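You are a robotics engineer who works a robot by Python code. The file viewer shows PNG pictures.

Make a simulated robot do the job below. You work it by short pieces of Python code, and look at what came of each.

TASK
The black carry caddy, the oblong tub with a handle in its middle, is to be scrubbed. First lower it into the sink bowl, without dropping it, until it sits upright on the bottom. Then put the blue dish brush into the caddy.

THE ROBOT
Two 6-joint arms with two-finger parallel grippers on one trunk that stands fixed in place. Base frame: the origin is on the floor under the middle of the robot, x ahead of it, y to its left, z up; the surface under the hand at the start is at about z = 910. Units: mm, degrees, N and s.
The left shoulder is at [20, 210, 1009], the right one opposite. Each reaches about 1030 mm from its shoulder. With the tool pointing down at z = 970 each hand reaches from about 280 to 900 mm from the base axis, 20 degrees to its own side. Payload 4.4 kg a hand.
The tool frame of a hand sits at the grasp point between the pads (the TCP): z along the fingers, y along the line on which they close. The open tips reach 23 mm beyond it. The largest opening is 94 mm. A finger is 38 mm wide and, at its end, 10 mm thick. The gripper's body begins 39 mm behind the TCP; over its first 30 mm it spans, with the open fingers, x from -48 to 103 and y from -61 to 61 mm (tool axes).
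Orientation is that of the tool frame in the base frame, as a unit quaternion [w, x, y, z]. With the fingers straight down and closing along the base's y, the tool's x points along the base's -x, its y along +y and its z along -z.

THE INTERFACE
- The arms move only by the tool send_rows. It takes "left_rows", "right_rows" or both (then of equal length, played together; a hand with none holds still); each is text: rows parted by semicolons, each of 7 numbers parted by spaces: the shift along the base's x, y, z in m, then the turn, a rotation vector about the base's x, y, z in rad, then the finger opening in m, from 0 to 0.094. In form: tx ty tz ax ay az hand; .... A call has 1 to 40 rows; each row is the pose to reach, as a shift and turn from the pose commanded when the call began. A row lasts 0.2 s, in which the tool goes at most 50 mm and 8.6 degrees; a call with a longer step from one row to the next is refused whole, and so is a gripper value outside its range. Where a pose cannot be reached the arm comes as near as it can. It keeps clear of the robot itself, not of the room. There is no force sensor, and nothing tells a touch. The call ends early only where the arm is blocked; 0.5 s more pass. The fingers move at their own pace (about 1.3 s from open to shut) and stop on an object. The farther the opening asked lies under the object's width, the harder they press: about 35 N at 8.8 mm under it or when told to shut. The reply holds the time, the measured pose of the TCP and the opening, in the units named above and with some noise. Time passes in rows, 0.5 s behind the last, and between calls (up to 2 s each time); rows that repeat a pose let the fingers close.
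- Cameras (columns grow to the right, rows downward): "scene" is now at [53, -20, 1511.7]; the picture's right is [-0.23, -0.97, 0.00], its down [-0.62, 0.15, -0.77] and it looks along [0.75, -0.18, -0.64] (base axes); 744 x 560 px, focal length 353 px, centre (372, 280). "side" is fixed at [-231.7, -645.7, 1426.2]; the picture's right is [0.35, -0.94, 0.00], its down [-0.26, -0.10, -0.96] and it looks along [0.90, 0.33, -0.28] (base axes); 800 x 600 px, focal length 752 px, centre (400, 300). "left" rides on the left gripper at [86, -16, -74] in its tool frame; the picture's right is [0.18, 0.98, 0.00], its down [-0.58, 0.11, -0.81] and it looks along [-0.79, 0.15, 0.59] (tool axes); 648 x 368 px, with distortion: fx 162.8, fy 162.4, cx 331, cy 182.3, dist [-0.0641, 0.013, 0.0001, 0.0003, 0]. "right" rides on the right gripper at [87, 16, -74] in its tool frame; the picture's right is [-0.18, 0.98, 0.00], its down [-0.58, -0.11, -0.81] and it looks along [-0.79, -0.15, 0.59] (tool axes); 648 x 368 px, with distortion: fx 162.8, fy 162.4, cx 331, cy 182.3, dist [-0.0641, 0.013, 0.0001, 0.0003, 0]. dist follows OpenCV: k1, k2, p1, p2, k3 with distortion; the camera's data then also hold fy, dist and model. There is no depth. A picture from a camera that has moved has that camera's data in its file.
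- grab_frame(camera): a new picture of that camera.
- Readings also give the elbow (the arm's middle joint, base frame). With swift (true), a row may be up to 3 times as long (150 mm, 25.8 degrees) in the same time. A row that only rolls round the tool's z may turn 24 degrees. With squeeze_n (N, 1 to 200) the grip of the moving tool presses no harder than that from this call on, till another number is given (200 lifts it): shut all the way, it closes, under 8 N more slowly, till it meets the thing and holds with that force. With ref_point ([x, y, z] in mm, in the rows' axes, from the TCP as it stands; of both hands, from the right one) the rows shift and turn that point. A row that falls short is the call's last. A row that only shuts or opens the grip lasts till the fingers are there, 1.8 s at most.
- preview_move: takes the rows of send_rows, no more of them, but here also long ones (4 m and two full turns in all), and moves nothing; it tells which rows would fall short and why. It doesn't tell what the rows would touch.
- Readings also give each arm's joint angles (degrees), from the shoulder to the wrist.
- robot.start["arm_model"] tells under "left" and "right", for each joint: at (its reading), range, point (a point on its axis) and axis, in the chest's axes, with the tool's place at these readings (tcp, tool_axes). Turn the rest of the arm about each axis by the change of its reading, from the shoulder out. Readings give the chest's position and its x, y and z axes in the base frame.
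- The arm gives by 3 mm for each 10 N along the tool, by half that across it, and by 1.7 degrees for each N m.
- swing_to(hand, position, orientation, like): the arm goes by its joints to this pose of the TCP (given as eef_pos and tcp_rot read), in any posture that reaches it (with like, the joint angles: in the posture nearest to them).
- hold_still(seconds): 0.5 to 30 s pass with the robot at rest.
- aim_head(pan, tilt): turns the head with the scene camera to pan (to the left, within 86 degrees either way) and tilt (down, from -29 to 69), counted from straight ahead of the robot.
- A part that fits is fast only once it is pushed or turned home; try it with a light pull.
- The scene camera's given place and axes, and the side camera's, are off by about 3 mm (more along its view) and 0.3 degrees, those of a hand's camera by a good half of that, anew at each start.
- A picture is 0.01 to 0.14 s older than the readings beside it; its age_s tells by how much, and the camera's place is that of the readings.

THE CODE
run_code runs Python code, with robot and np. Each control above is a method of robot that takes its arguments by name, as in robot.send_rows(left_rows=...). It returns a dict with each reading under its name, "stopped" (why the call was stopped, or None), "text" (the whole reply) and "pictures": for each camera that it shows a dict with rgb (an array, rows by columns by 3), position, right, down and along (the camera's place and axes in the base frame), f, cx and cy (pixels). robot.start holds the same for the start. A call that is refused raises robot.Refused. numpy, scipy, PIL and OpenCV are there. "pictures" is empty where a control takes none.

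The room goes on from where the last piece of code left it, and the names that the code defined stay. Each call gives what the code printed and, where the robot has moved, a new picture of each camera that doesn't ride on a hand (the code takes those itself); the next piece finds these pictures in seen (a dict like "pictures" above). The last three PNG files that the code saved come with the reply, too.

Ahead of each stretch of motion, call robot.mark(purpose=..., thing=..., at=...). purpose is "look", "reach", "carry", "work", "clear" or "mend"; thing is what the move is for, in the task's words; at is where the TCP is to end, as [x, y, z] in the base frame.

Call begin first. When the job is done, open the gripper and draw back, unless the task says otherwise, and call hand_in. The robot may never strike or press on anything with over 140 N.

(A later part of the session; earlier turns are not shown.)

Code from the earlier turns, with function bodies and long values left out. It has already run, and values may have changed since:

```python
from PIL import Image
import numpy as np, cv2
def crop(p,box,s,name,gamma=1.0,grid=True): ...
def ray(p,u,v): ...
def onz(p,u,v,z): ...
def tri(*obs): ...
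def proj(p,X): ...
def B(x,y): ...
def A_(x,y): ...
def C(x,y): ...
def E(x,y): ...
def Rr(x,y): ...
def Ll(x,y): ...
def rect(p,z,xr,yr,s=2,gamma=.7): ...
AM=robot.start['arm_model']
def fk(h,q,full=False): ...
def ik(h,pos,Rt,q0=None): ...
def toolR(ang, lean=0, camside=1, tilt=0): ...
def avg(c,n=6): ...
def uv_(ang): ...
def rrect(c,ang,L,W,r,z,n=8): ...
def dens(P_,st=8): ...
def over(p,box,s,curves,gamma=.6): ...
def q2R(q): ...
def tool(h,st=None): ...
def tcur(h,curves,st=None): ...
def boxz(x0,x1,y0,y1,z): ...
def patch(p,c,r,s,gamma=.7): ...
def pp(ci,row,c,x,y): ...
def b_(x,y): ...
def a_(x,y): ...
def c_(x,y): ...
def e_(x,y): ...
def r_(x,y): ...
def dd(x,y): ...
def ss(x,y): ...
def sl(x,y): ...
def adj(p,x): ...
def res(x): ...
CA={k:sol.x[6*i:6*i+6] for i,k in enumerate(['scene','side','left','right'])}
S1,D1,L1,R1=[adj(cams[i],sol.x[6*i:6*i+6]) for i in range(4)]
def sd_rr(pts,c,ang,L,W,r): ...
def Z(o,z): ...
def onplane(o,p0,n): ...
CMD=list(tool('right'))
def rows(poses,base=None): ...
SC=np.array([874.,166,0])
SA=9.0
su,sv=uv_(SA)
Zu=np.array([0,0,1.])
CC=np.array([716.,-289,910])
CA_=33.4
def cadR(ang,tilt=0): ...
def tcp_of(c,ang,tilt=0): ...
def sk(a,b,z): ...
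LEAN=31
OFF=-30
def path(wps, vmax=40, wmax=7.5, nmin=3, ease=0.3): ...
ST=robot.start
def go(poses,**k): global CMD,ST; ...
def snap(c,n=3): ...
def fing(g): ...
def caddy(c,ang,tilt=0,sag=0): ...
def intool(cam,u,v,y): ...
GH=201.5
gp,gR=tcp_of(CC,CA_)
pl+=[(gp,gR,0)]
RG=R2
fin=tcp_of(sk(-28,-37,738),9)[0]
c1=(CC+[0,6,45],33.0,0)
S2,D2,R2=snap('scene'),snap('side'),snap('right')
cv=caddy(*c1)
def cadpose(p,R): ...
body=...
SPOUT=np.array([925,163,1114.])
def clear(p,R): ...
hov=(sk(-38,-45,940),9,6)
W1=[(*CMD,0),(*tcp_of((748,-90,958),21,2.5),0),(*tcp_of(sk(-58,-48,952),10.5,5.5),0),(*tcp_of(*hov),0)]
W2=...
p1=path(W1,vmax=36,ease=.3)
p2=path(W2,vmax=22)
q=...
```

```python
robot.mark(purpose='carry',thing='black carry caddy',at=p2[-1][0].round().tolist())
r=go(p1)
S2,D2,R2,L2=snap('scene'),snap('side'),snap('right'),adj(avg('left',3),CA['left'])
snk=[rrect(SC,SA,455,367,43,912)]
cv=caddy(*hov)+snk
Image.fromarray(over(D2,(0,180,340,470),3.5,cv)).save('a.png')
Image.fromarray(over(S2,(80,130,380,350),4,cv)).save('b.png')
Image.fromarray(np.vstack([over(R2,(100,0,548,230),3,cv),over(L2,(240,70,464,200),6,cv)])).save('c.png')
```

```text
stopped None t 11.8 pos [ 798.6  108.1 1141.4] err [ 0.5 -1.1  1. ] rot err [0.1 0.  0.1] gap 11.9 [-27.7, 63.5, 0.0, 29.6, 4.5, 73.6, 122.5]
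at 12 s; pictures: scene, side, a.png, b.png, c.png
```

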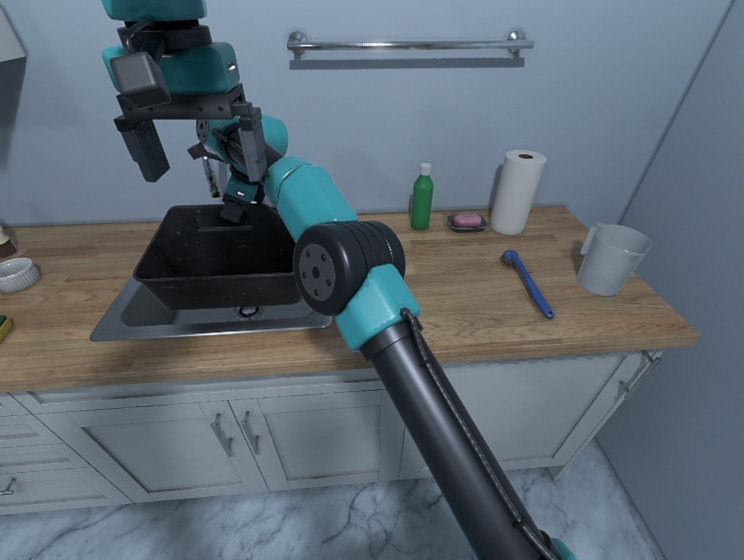

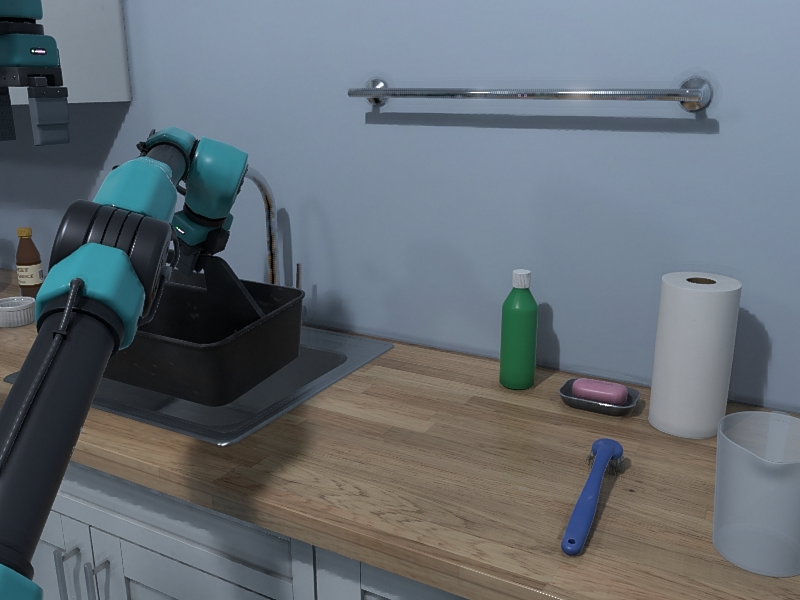

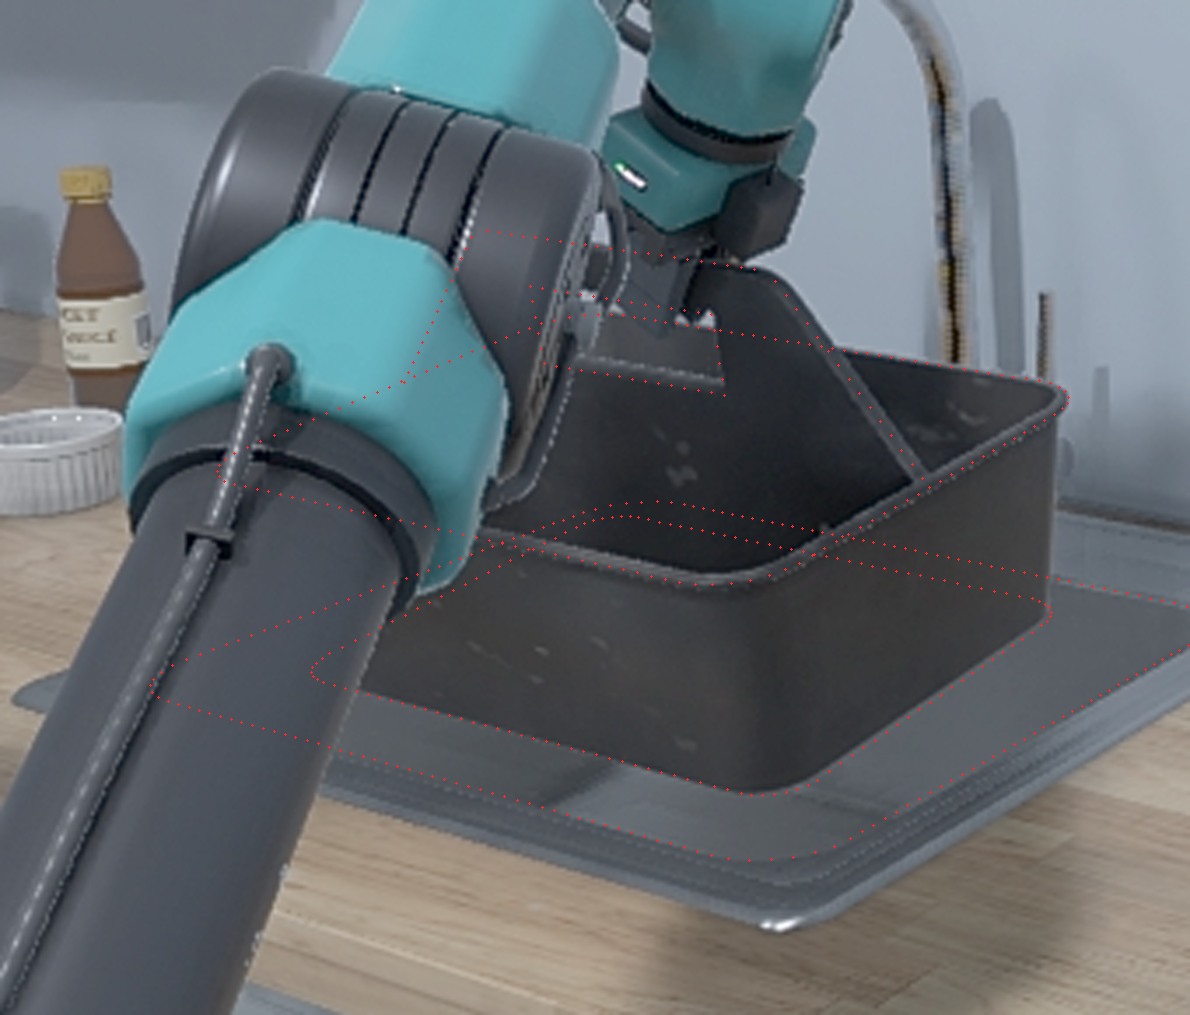

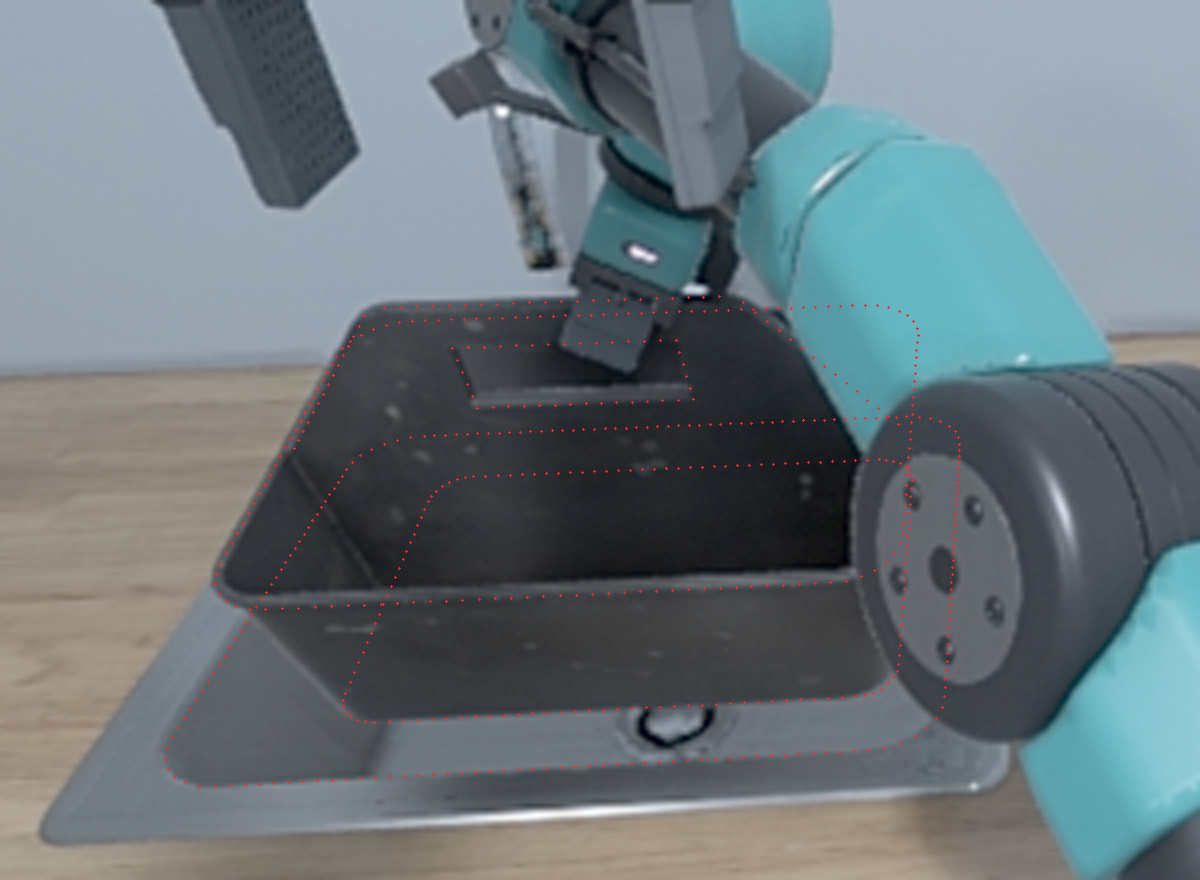

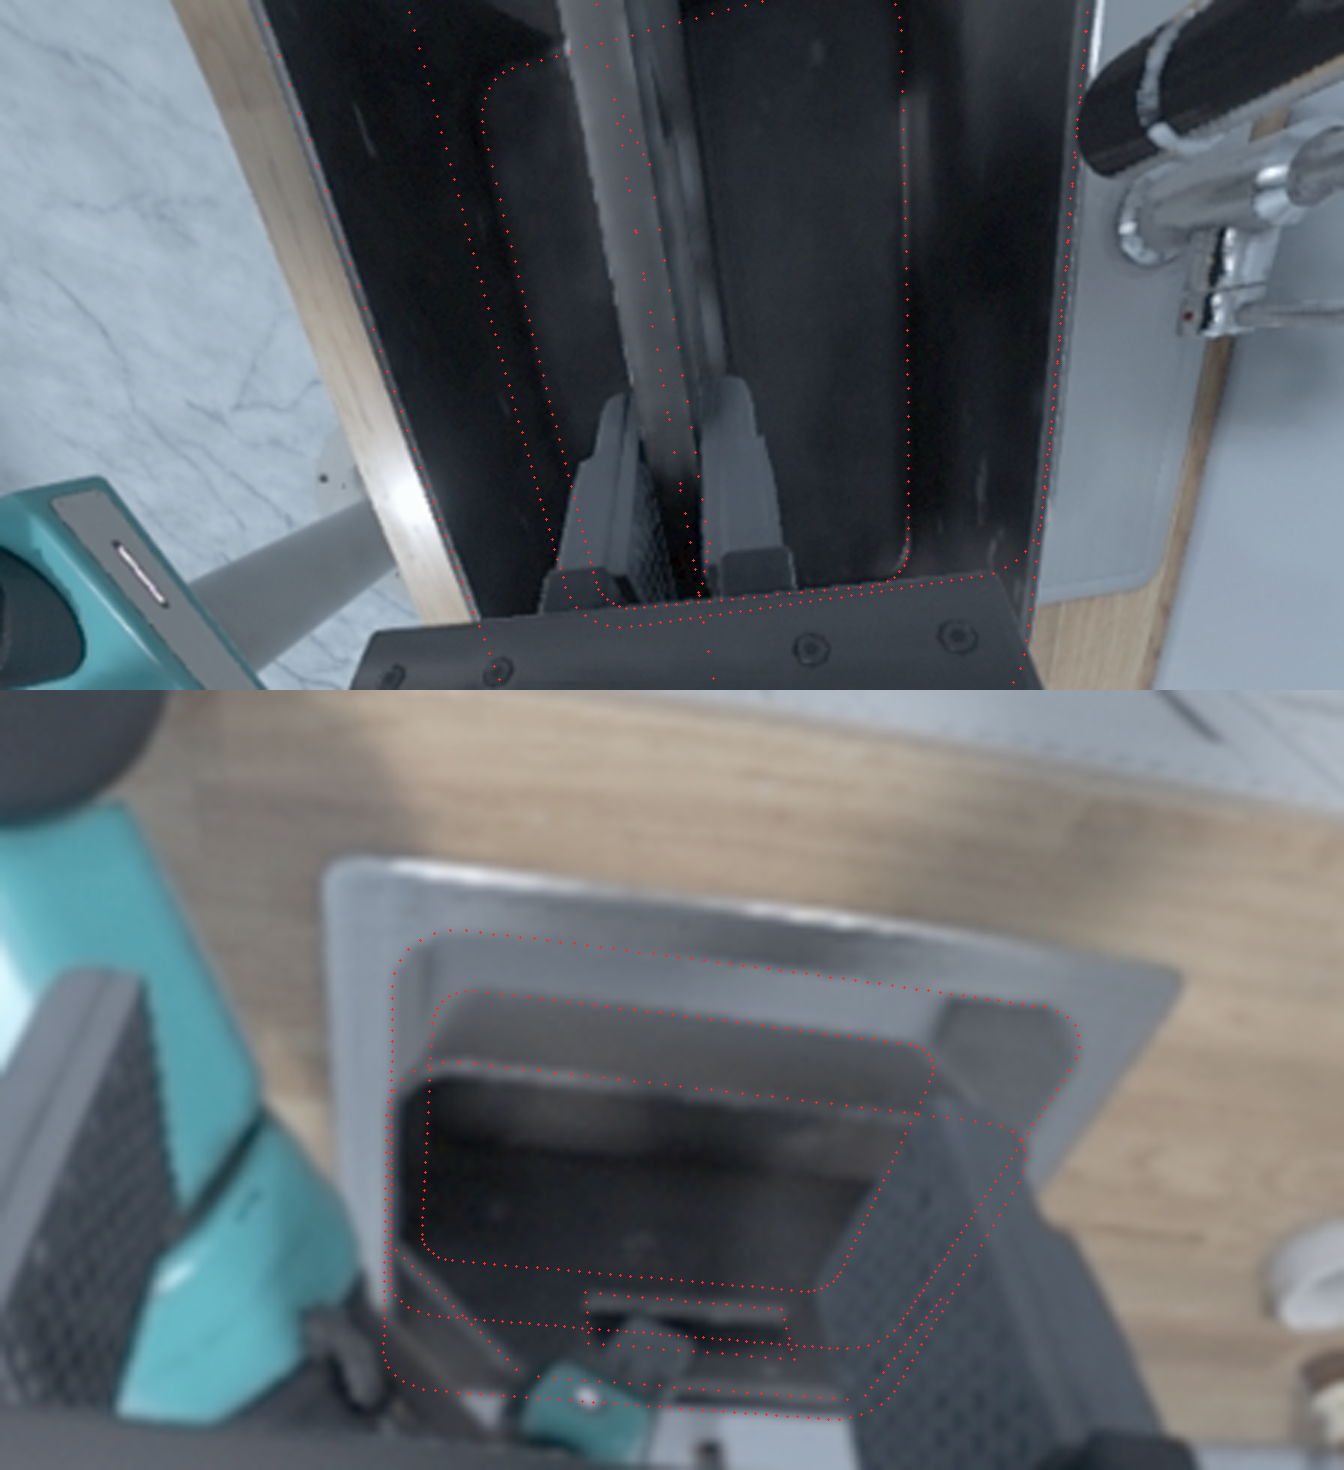

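```python
RH=R2
W2=[(*CMD,0),(*tcp_of(sk(-31,-37,860),9,4),0),(*tcp_of(sk(-27,-35,800),9,1.5),0),(*tcp_of(sk(-26,-35,760),9,0),0),(*tcp_of(sk(-26,-35,738),9,0),0)]
p2=path(W2,vmax=21,ease=.4);print([round(x[0][2]) for x in p2])
robot.mark(purpose='carry',thing='black carry caddy',at=p2[-1][0].round().tolist())
r=go(p2)
def look(cp):
    global S2,D2,R2,L2
    S2,D2,R2,L2=snap('scene'),snap('side'),snap('right'),adj(avg('left',3),CA['left'])
    cv=caddy(*cp)+snk
    Image.fromarray(over(D2,(50,280,370,470),4,cv)).save('a.png')
    Image.fromarray(over(S2,(80,180,380,350),4,cv)).save('b.png')
    Image.fromarray(np.vstack([over(R2,(100,0,548,230),3,cv),over(L2,(240,70,464,200),6,cv)])).save('c.png')
look((sk(-26,-35,738),9,0))
```

```text
[1140, 1138, 1132, 1122, 1107, 1089, 1070, 1050, 1030, 1011, 991, 973, 959, 948, 942, 940, 940]
stopped None t 15.6 pos [830.  115.5 941.7] err [-0.7 -0.7  2.2] rot err [ 0.  -0.1 -0. ] gap 11.9 [-22.2, 77.0, 0.0, 27.9, 8.7, 66.9, 117.5]
at 16 s; pictures: scene, side, a.png, b.png, c.png
```

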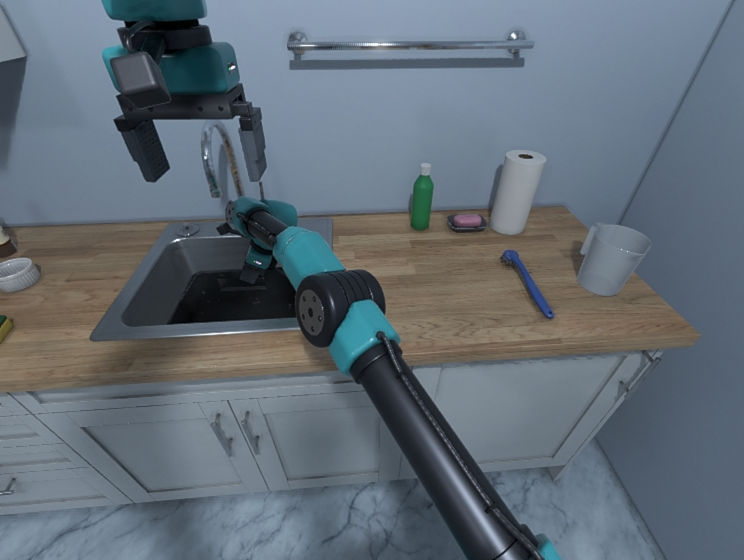

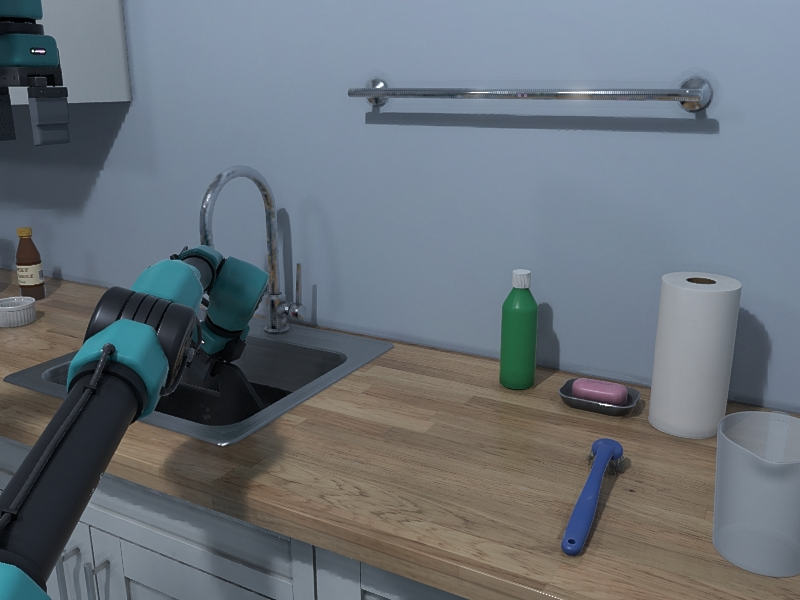

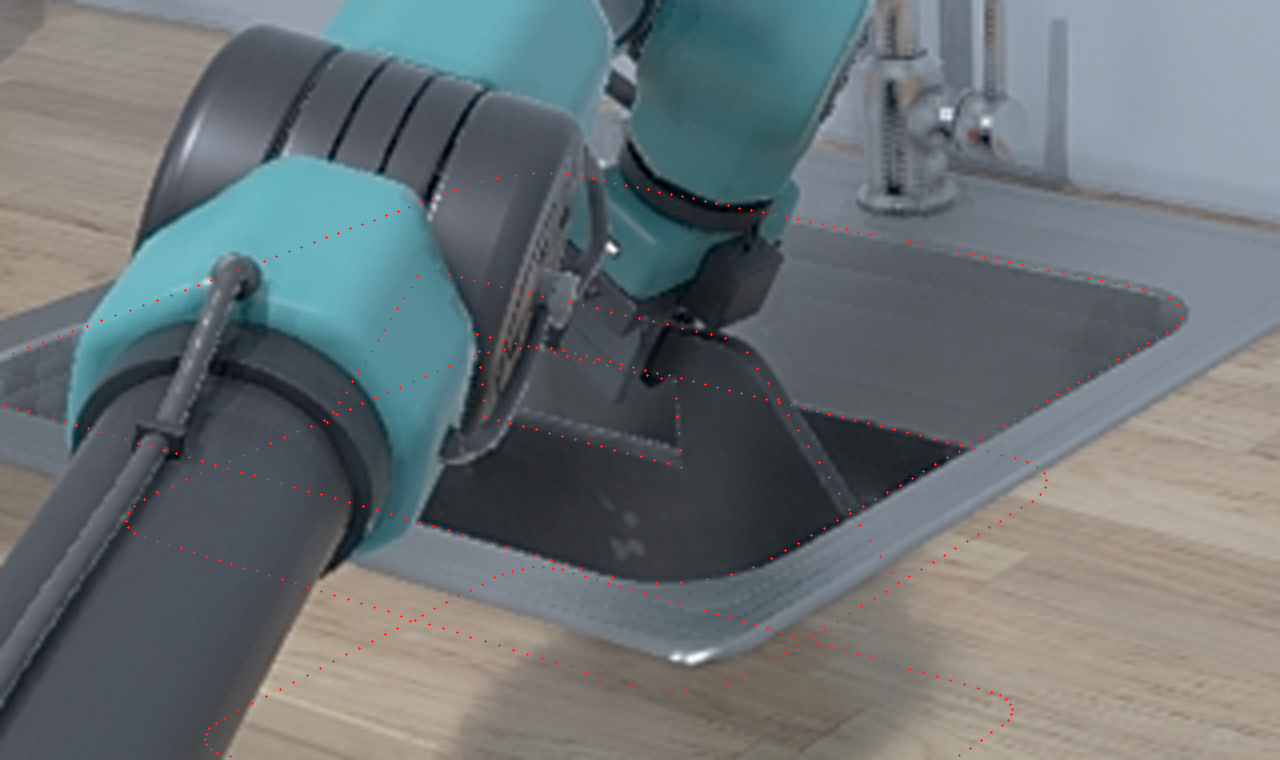

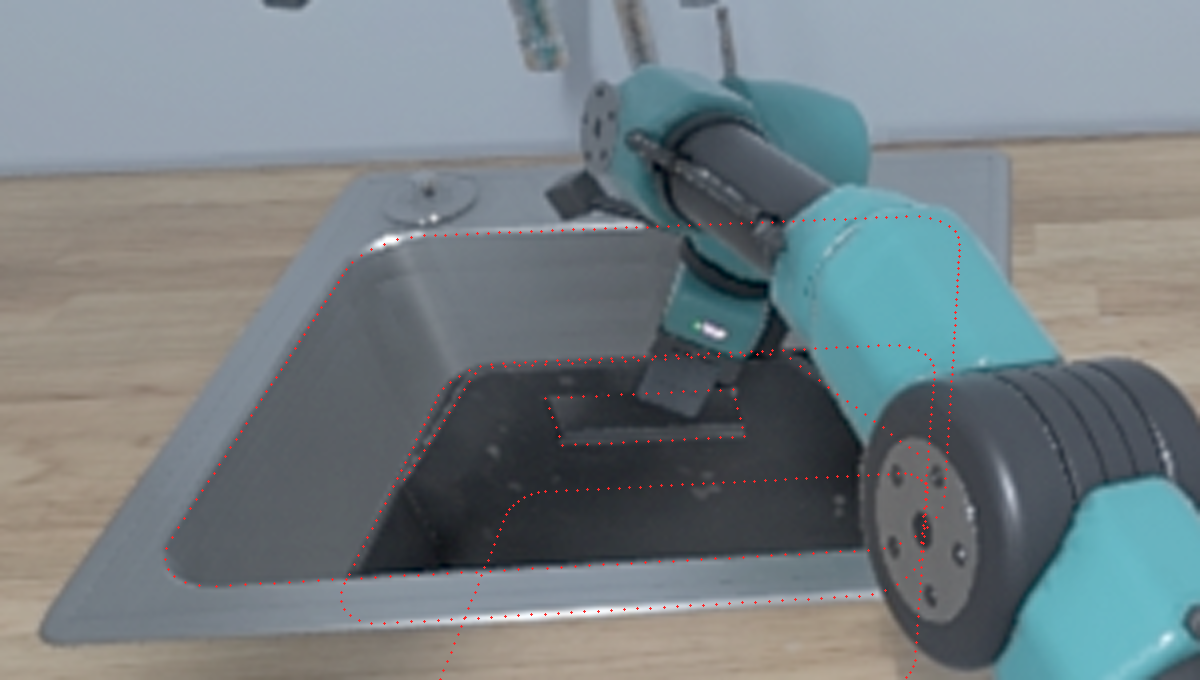

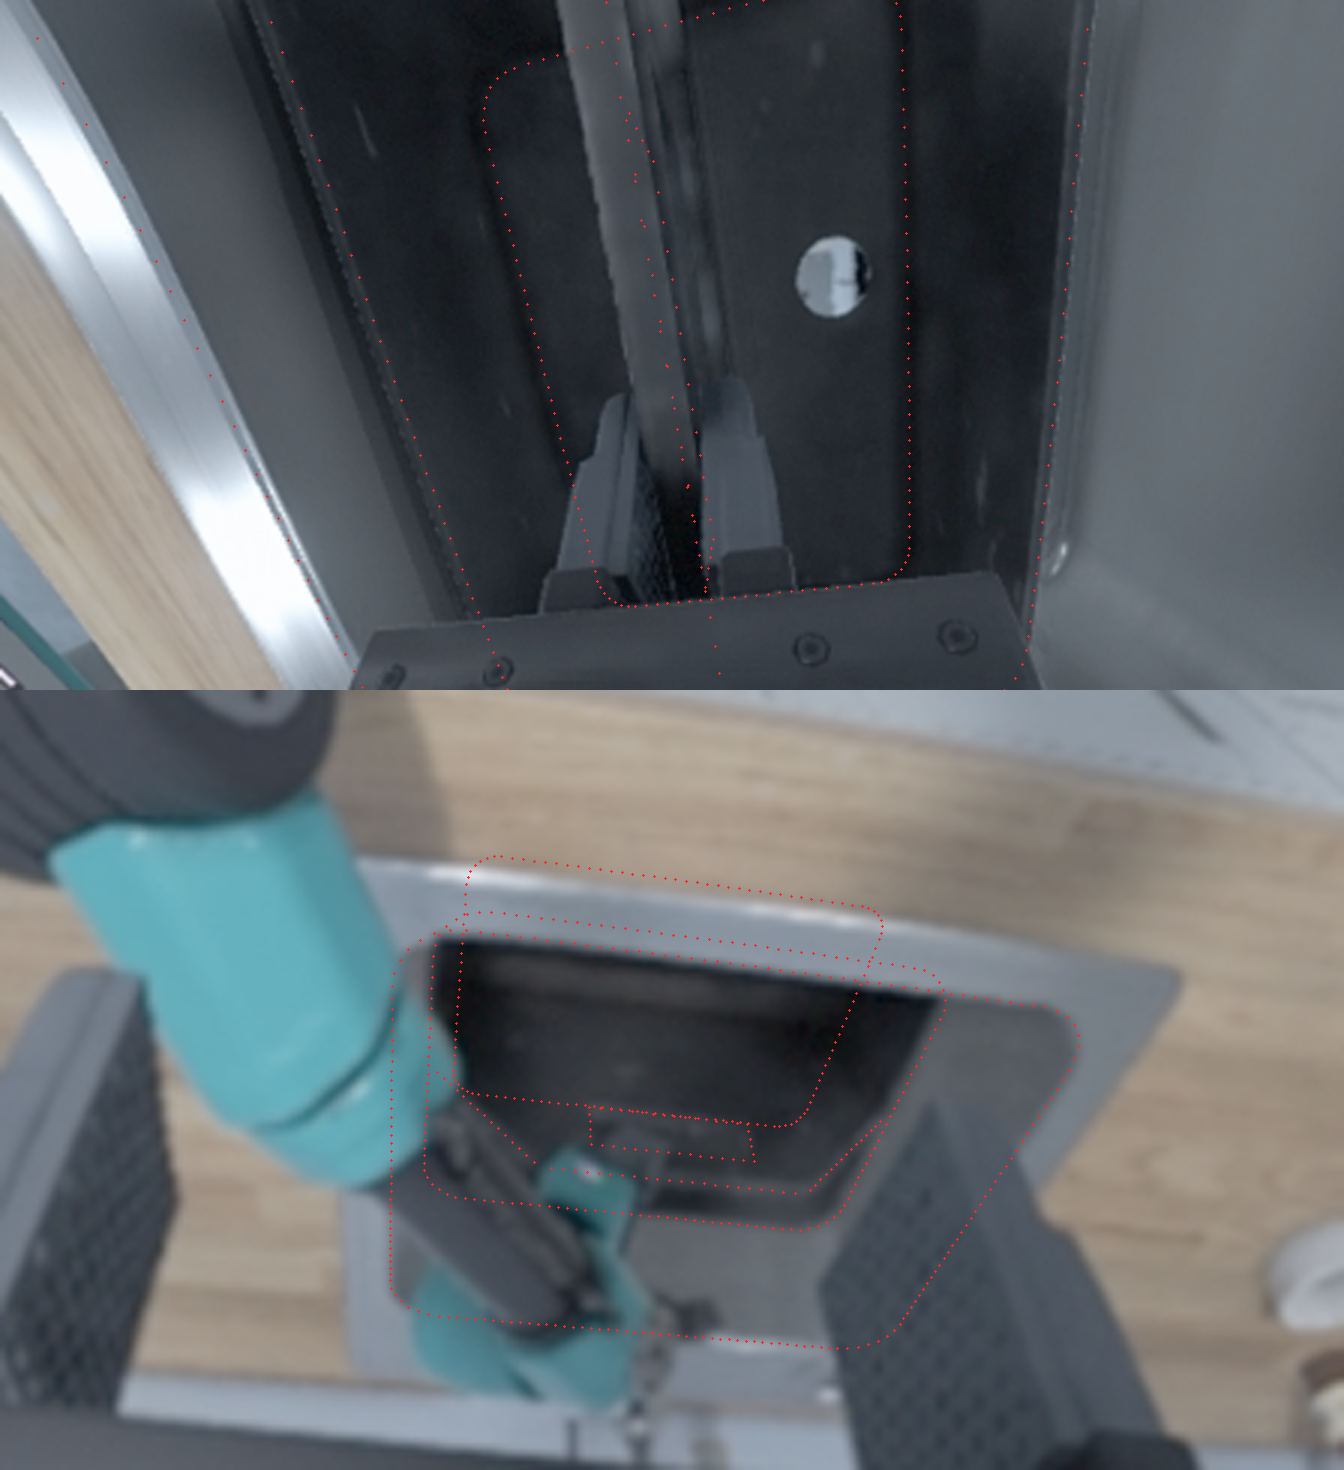

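```python
ps=[robot.grab_frame(camera='right')['pictures']['right'] for i in range(5)]
print([p['position'] for p in ps])
def camtcp(cam,R):return cam['position']-R@[87,16,-74]
for nm,cam,(p,R) in [('grip',RG,tcp_of(CC,CA_)),('hover',RH,tcp_of(*hov)),('now',R2,CMD)]:
    print(nm,camtcp(cam,R)-p)
def g(c):return cv2.cvtColor(c['rgb'],cv2.COLOR_RGB2GRAY).astype(np.float32)
Image.fromarray(np.hstack([over(c,(200,0,480,210),3,[],.45) for c in(RH,R2)])).save('a.png')
```

```text
[array([ 851.7,  149.4, 1050.3]), array([ 851.7,  149.4, 1050.3]), array([ 851.7,  149.4, 1050.3]), array([ 851.7,  149.4, 1050.3]), array([ 851.7,  149.4, 1050.3])]
grip [-0.   0.2  1.3]
hover [1.2 0.  1.5]
now [-0.5 -0.3  2.6]
at 16 s; pictures: a.png
```

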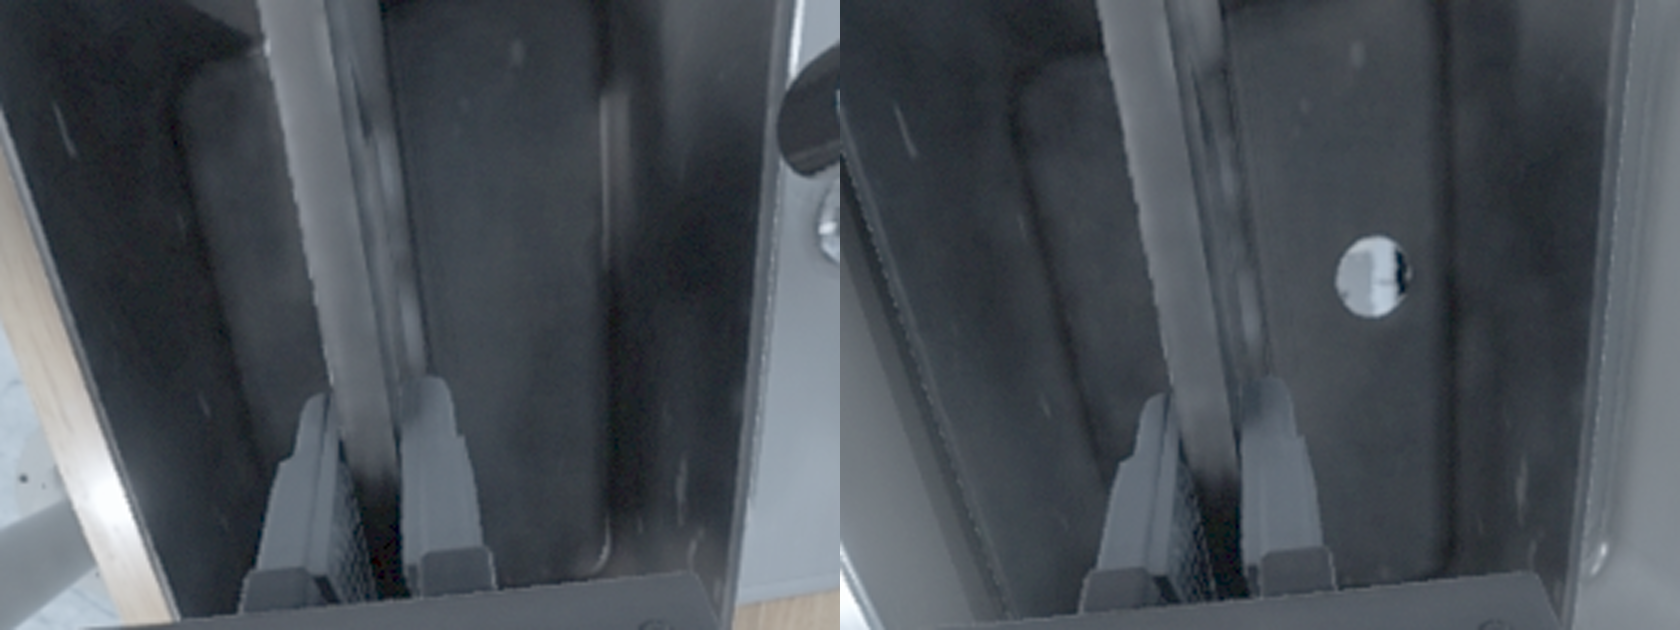

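```python
crop(D2,(545,425,645,565),8,'a.png',0.8)
crop(S2,(490,240,565,330),10,'b.png',0.8)
crop(R1,(238,75,302,160),10,'c.png',0.8)
```

```text
at 16 s; pictures: a.png, b.png, c.png
```

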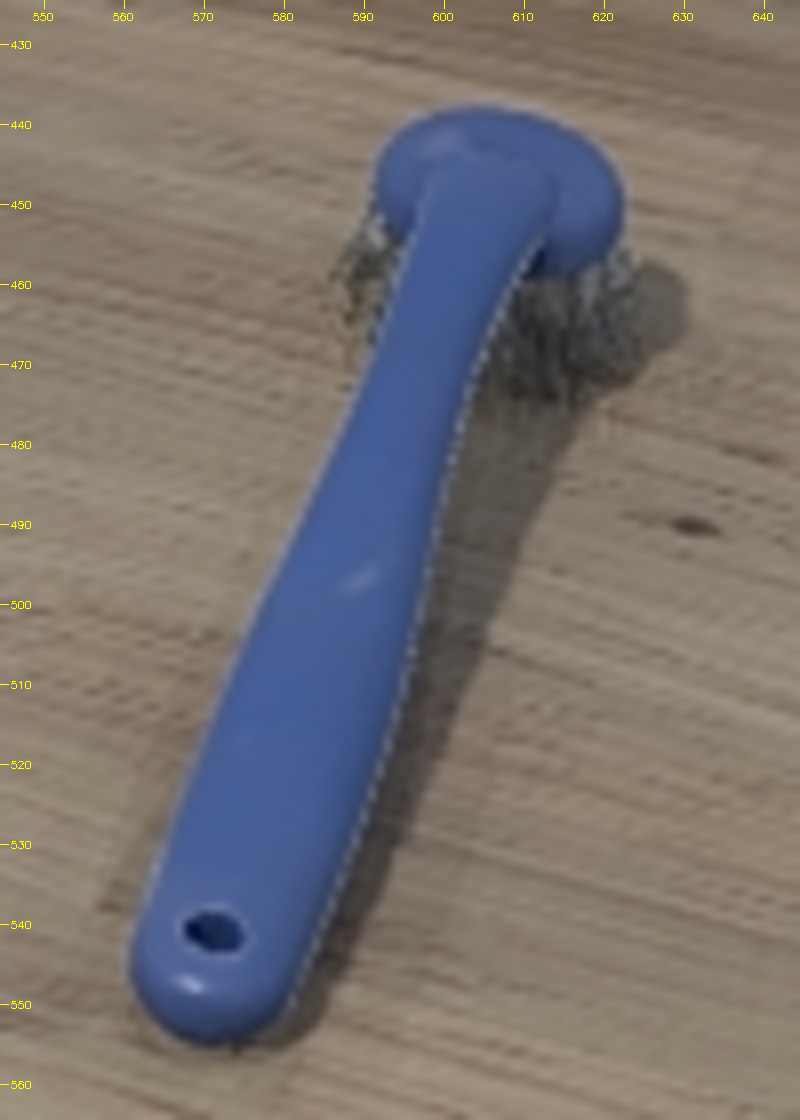

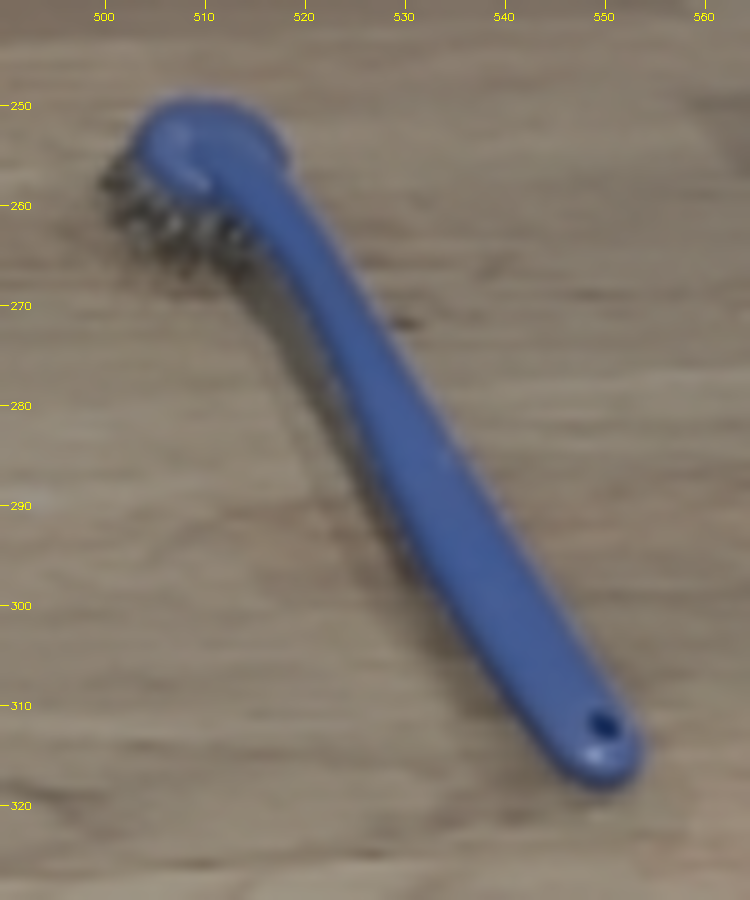

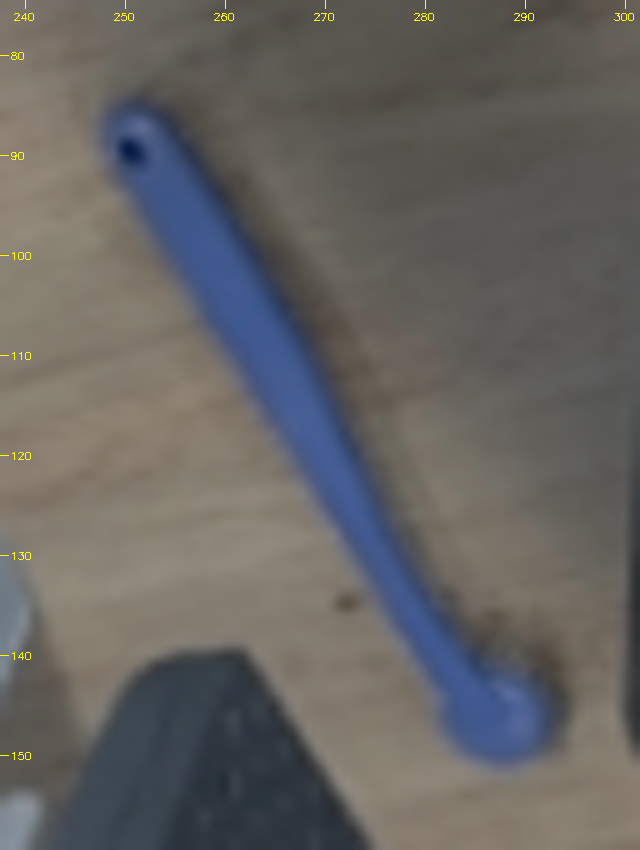

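```python
def bd(x,y):return (D2,545+x/8-.5,425+y/8-.5)
def bs(x,y):return (S2,490+x/10-.5,240+y/10-.5)
def br(x,y):return (R1,238+x/10-.5,75+y/10-.5)
hd=tri(bd(500,192),bs(210,150),br(498,718));en=tri(bd(215,975),bs(597,745),br(136,135));print('head',hd,'end',en)
hd=hd[0];en=en[0];bu=hd-en;bu[2]=0;print(np.linalg.norm(bu));bu/=np.linalg.norm(bu);bv=np.cross(bu,Zu);print(bu*100)
# midline in the scene / hand view cut with the vertical plane of the brush
for f,pts in((bs,[(290,215),(330,295),(372,378),(425,475),(480,570),(540,660)]),(br,[(430,625),(370,520),(315,420),(255,320),(195,225)])):
    for q in pts:
        O,d=ray(*f(*q));X_=O+d*((en-O)@bv)/(d@bv);print(round((X_-en)@bu),round(X_[2],1),end=' | ')
    print()
for (a,b),z in [(((132,960),(305,965)),918),(((205,735),(392,745)),922),(((262,600),(424,605)),928),(((335,440),(452,450)),937),(((390,300),(505,310)),946),(((375,185),(625,200)),940)]:
    A1,B1=onz(*bd(*a),z),onz(*bd(*b),z);print('s',round(((A1+B1)/2-en)@bu),'w',round((B1-A1)@bv,1),'off',round(((A1+B1)/2-en)@bv,1))
print('jug',onz(S2,597,293,910),onz(S2,578,280,910),tri((S2,597,224),(D2,722,420)))
print('towel',tri((S2,508,233),(D2,686,437)))
```

```text
head (array([ 743.9, -587.7,  937.1]), [0.4, 1.0, 0.9]) end (array([ 529.7, -570.1,  916.2]), [0.6, 1.0, 1.0])
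214.92184626044875
[99.7 -8.2  0. ]
173 946.7 | 146 939.8 | 120 932.9 | 88 926.4 | 58 921.2 | 28 918.6 | 
168 937.4 | 127 930.1 | 92 922.6 | 58 918.3 | 27 916.1 | 
s 0 w 22.5 off 0.8
s 55 w 25.9 off 0.3
s 86 w 22.9 off 0.2
s 121 w 17.4 off 0.4
s 154 w 17.6 off 2.1
s 209 w 39.7 off 1.1
jug [ 574.  -741.9  910. ] [ 630.6 -729.6  910. ] (array([ 642.5, -721.5, 1060.6]), [13.7, 13.7])
towel (array([ 915.5, -693.4,  890. ]), [1.1, 1.1])
at 16 s; pictures: none, as the robot has not moved
```

```python
def circ(c,a,r):
    e1=np.cross(a,[.3,.2,1]);e1/=np.linalg.norm(e1);e2=np.cross(a,e1)
    return [c+r*(e1*np.cos(t)+e2*np.sin(t)) for t in np.linspace(0,2*np.pi,30)]
def wrist(q,pR=None):
    p,R,pts,Ts=fk('right',q,True);m=AM['right']
    off=0 if pR is None else pR-p
    a=Ts[4][0]@np.array(m['axis'][5]);f=Ts[4][0]@np.array(m['axis'][4]);w=pts[5]+off
    return w,a,f,p+off,R
def wcur(st):
    w,a,f,p,R=wrist(st['right_joint angles'],np.array(st['right_eef_pos']))
    return [circ(w-a*38,a,40),circ(w+a*38,a,40),circ(w+a*112,a,36),circ(p-R[:,2]*115,R[:,2],38),circ(w+a*70-f*50,f,36),circ(w+a*70-f*150,f,30)]
Image.fromarray(np.hstack([over(D2,(130,220,290,400),5,wcur(ST))])).save('a.png')
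Image.fromarray(np.hstack([over(S2,(200,170,350,300),6,wcur(ST))])).save('b.png')
crop(R2,(130,0,330,220),5,'c.png',.4)
```

```text
at 16 s; pictures: a.png, b.png, c.png
```

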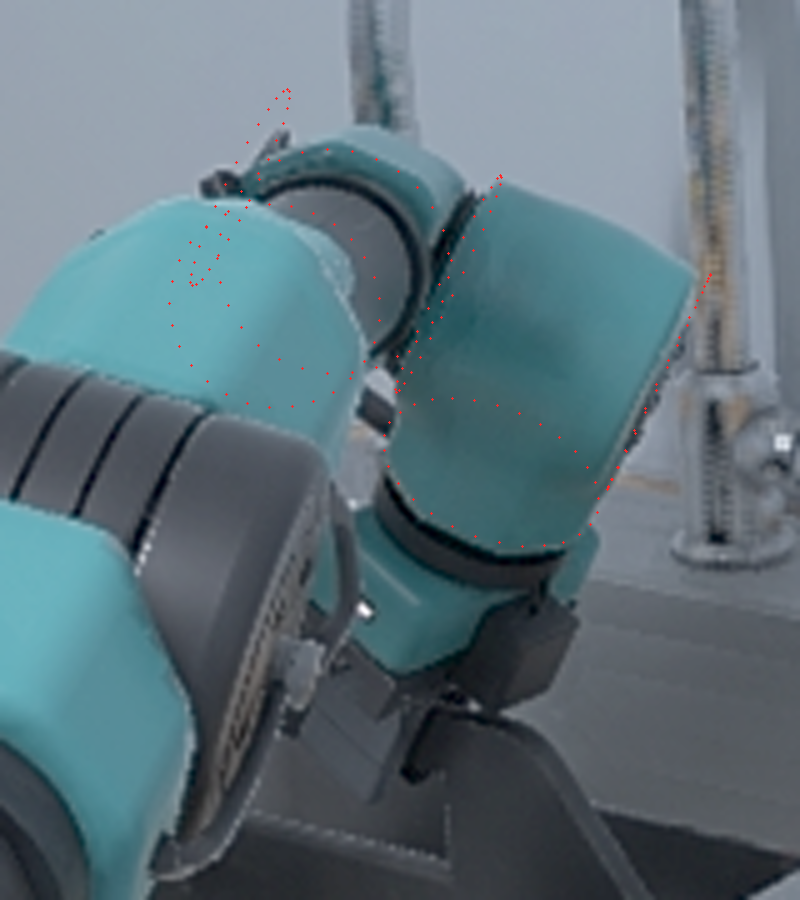

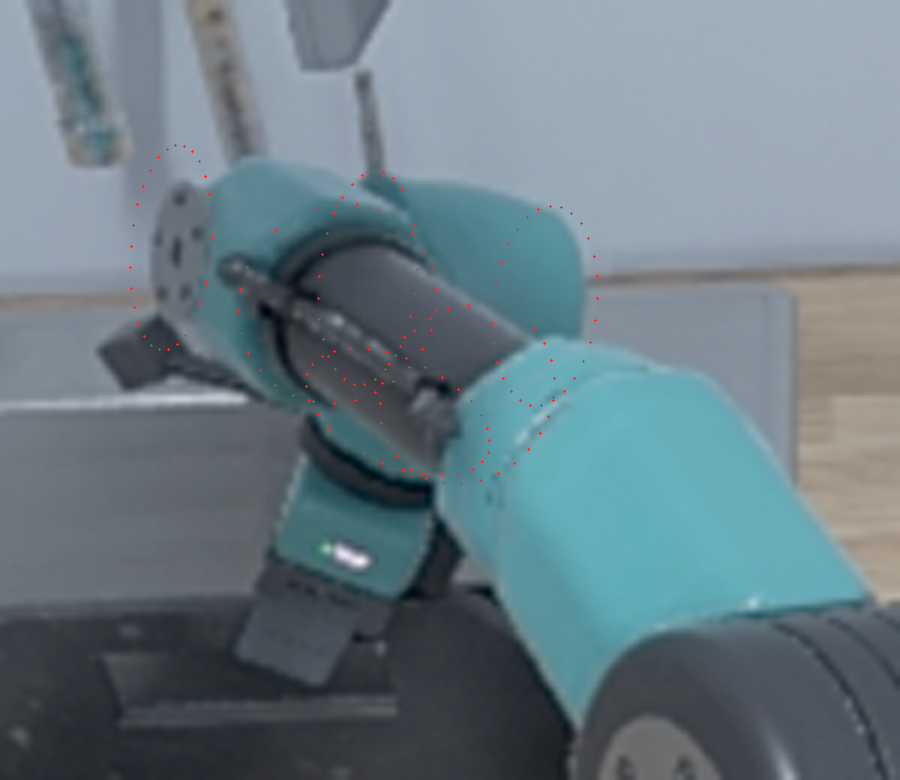

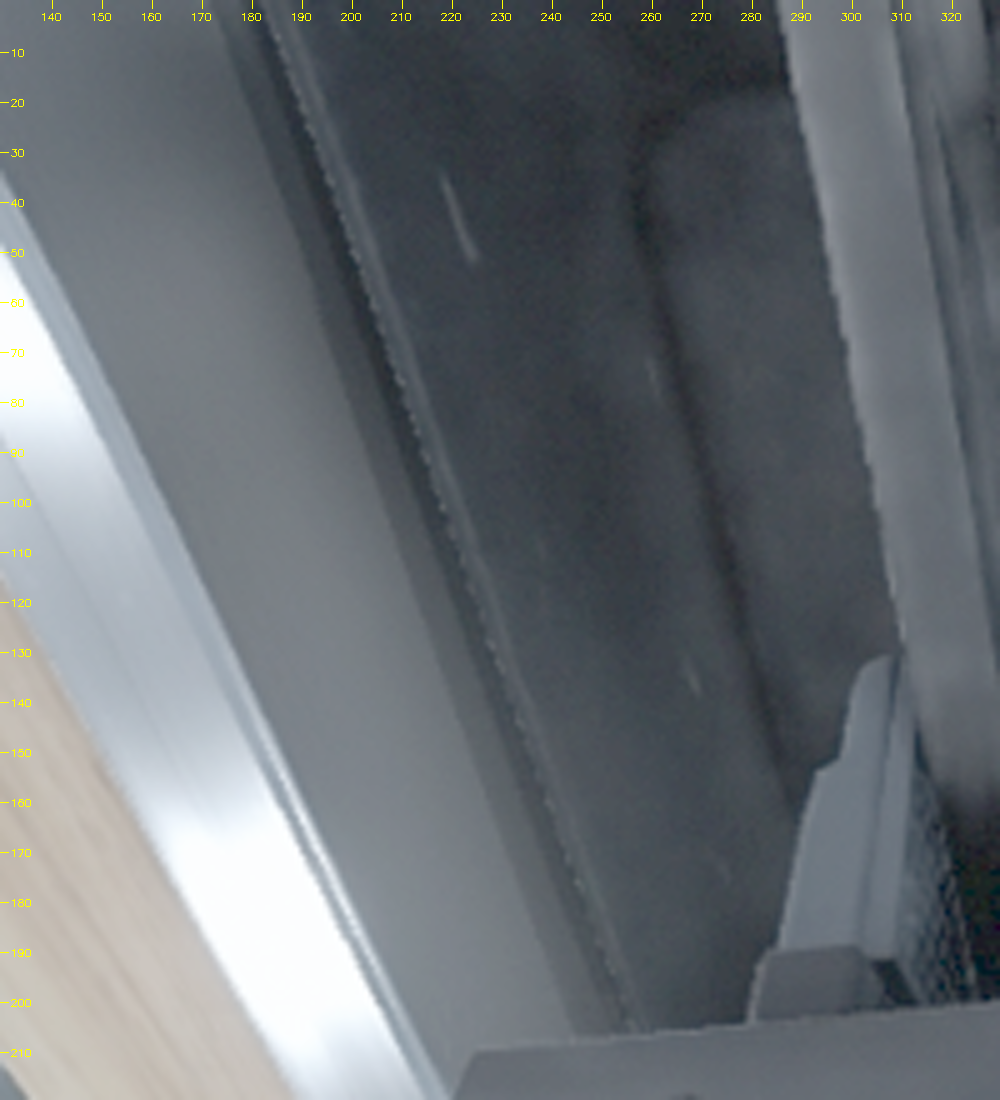

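```python
CP=sk(-26,-35,740)
def boxpts(x0,x1,y0,y1,z0,z1,n=5):
    G_=np.array(np.meshgrid(np.linspace(x0,x1,n),np.linspace(y0,y1,n),np.linspace(z0,z1,n))).reshape(3,-1).T;return G_
def grip_pts(g):
    return {'body':np.vstack([boxpts(-26,26,-47.5,47.5,-97,-39),boxpts(-48,-26,-16,16,-86,-46)]),'cam':boxpts(68,104,-4,36,-98,-55),
            'fing':np.vstack([boxpts(-19,19,g/2,g/2+14,-39,23,3),boxpts(-19,19,-g/2-14,-g/2,-39,23,3)])}
def scene_clear(X_):
    d=X_-CP;a=d@su;b=d@sv;h=d[:,2]
    # divider
    top=np.where(abs(a)<100,210,210-(abs(a)-100)*93/73);dv=np.hypot(np.maximum(abs(b)-6.5,0),np.maximum((h-top)*np.where(abs(a)<100,1,.62),0))
    f=np.clip(h/118,0,1);s=-np.array([sd_rr(x[None],CP,9,320+26*k,214+30*k,21+8*k)[0] for x,k in zip(X_,f)])
    wl=np.where(h<118,s,np.hypot(np.maximum(s,0),h-118))
    s2=-sd_rr(X_,SC,SA,455,367,43);sn=np.where(X_[:,2]<913,s2,np.hypot(np.maximum(s2,0),X_[:,2]-913))
    sp=np.hypot(np.maximum(np.linalg.norm(X_[:,:2]-SPOUT[:2],axis=1)-14,0),np.maximum(SPOUT[2]-X_[:,2],0))
    return np.array([dv.min(),wl.min(),sn.min(),sp.min()]).round(0)
def arm_pts(q,p):
    w,a,f,p,R=wrist(q,p)
    W_=np.vstack([circ(w+a*t,a,40) for t in(-38,0,38)]+[circ(w+a*t,a,37) for t in(70,108)]+[circ(p-R[:,2]*t,R[:,2],39) for t in(100,130)])
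    Fa=np.vstack([circ(w+a*70-f*t,f,36) for t in range(40,200,20)]+[circ(w+a*70-f*t,f,50) for t in range(200,330,30)])
    return W_,Fa
def report(p,R,g,q0):
    q,e=ik('right',p,R,q0);o={k:scene_clear(v@R.T+p) for k,v in grip_pts(g).items()}
    W_,Fa=arm_pts(q,p);o['wrist']=scene_clear(W_);o['fore']=scene_clear(Fa)
    return q,e,o
bang=np.degrees(np.arctan2(bu[0],bu[1]));print(bang)
q0=ST['right_joint angles']
for lean in(12,):
    bp=en+bu*128;bp[2]=944
    for cs in(1,-1):print('pick',cs,ik('right',bp,toolR(bang,lean,cs),[25,40,0,80,-10,60,150 if cs>0 else 10]))
for lean,tilt,a,b,z in [(12,0,-5,-62,777),(12,4,-5,-58,777),(12,6,-5,-56,777),(6,6,-5,-56,777),(12,5,-5,-58,790)]:
    p=CP+su*a+sv*b;p[2]=z
    q,e,o=report(p,toolR(9,lean,1,tilt),32,q0);print(lean,tilt,a,b,z,q,round(e,1));print('   ',o)
for x,y in[(215,100),(340,385),(500,720),(610,960)]:
    u_,v_=130+x/5-.5,y/5-.5
    print([((onz(R2,u_+k,v_,857)-CP)@np.c_[su,sv]).round(1) for k in(0,)])
```

```text
94.69722466539817
pick 1 (array([ 21.9,  37.3,   0. ,  80.7, -19.6,  44.5, 172. ]), 5.692614811360721)
pick -1 (array([ 21.6,  37.2,   0. ,  81.6, -21.2,  43.8,  -5.9]), 4.068655109254087e-13)
12 0 -5 -62 777 [-25.8  83.1   0.   44.  -10.   55.2 130.3] 0.0
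    {'body': array([  8.,   6.,  39., 254.]), 'cam': array([ 19.,  54.,  82., 244.]), 'fing': array([ 25.,  16.,  56., 314.]), 'wrist': array([  0.,  27.,  20., 183.]), 'fore': array([104.,  89.,  34., 216.])}
12 4 -5 -58 777 [-26.   81.7   0.   48.2 -13.7  49.5 132.5] 0.0
    {'body': array([  6.,   8.,  36., 252.]), 'cam': array([ 20.,  54.,  78., 244.]), 'fing': array([ 20.,  22.,  58., 311.]), 'wrist': array([  8.,  23.,  11., 186.]), 'fore': array([112.,  87.,  32., 225.])}
12 6 -5 -56 777 [-26.2  81.1   0.   50.3 -15.8  46.7 133.9] 0.0
    {'body': array([  6.,   9.,  35., 251.]), 'cam': array([ 21.,  53.,  76., 244.]), 'fing': array([ 17.,  25.,  58., 310.]), 'wrist': array([ 12.,  21.,   8., 187.]), 'fore': array([116.,  86.,  31., 230.])}
6 6 -5 -56 777 [-27.1  83.    0.   47.  -20.9  52.6 137.7] 0.0
    {'body': array([  6.,   9.,  35., 251.]), 'cam': array([ 20.,  53.,  77., 252.]), 'fing': array([ 17.,  25.,  58., 311.]), 'wrist': array([ 13.,  22.,   1., 175.]), 'fore': array([118.,  81.,  26., 232.])}
12 5 -5 -58 790 [-26.4  80.2   0.   50.  -14.6  48.6 133.3] 0.0
    {'body': array([  7.,   9.,  34., 240.]), 'cam': array([ 22.,  54.,  76., 233.]), 'fing': array([ 19.,  24.,  57., 299.]), 'wrist': array([ 13.,  30.,  23., 177.]), 'fore': array([119.,  99.,  44., 223.])}
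[array([ 128.9, -150.7])]
[array([  75.7, -147.1])]
[array([  -3.6, -137. ])]
[array([ -73.3, -130.8])]
at 16 s; pictures: none, as the robot has not moved
```

```python
for x,y in[(300,100),(402,385),(520,720),(607,960),(322,100),(422,385),(538,720)]:
    print(((onz(R2,130+x/5-.5,y/5-.5,857)-CP)@np.c_[su,sv]).round(1),end=' ')
z0=R2['position'].copy();RB=R2
pz=tcp_of(sk(-26,-35,735.5),9)
robot.mark(purpose='carry',thing='black carry caddy',at=pz[0].round().tolist())
r=go([(*pz,0)])
R2=snap('right');print('camera moved',R2['position']-z0)
```

```text
[ 124.8 -131.9] [  72.4 -131.6] [  -4.5 -131.4] [ -73.2 -131.8] [ 123.7 -127.1] [  71.3 -126.7] [  -5.3 -126.3] stopped None t 16.0 pos [829.9 115.3 941.7] err [-0.8 -0.9  4.7] rot err [ 0.  -0.1 -0. ] gap 11.9 [-22.2, 77.0, 0.0, 28.0, 8.7, 66.8, 117.5]
camera moved [ 0.  -0.2  0. ]
at 16 s; pictures: scene, side
```

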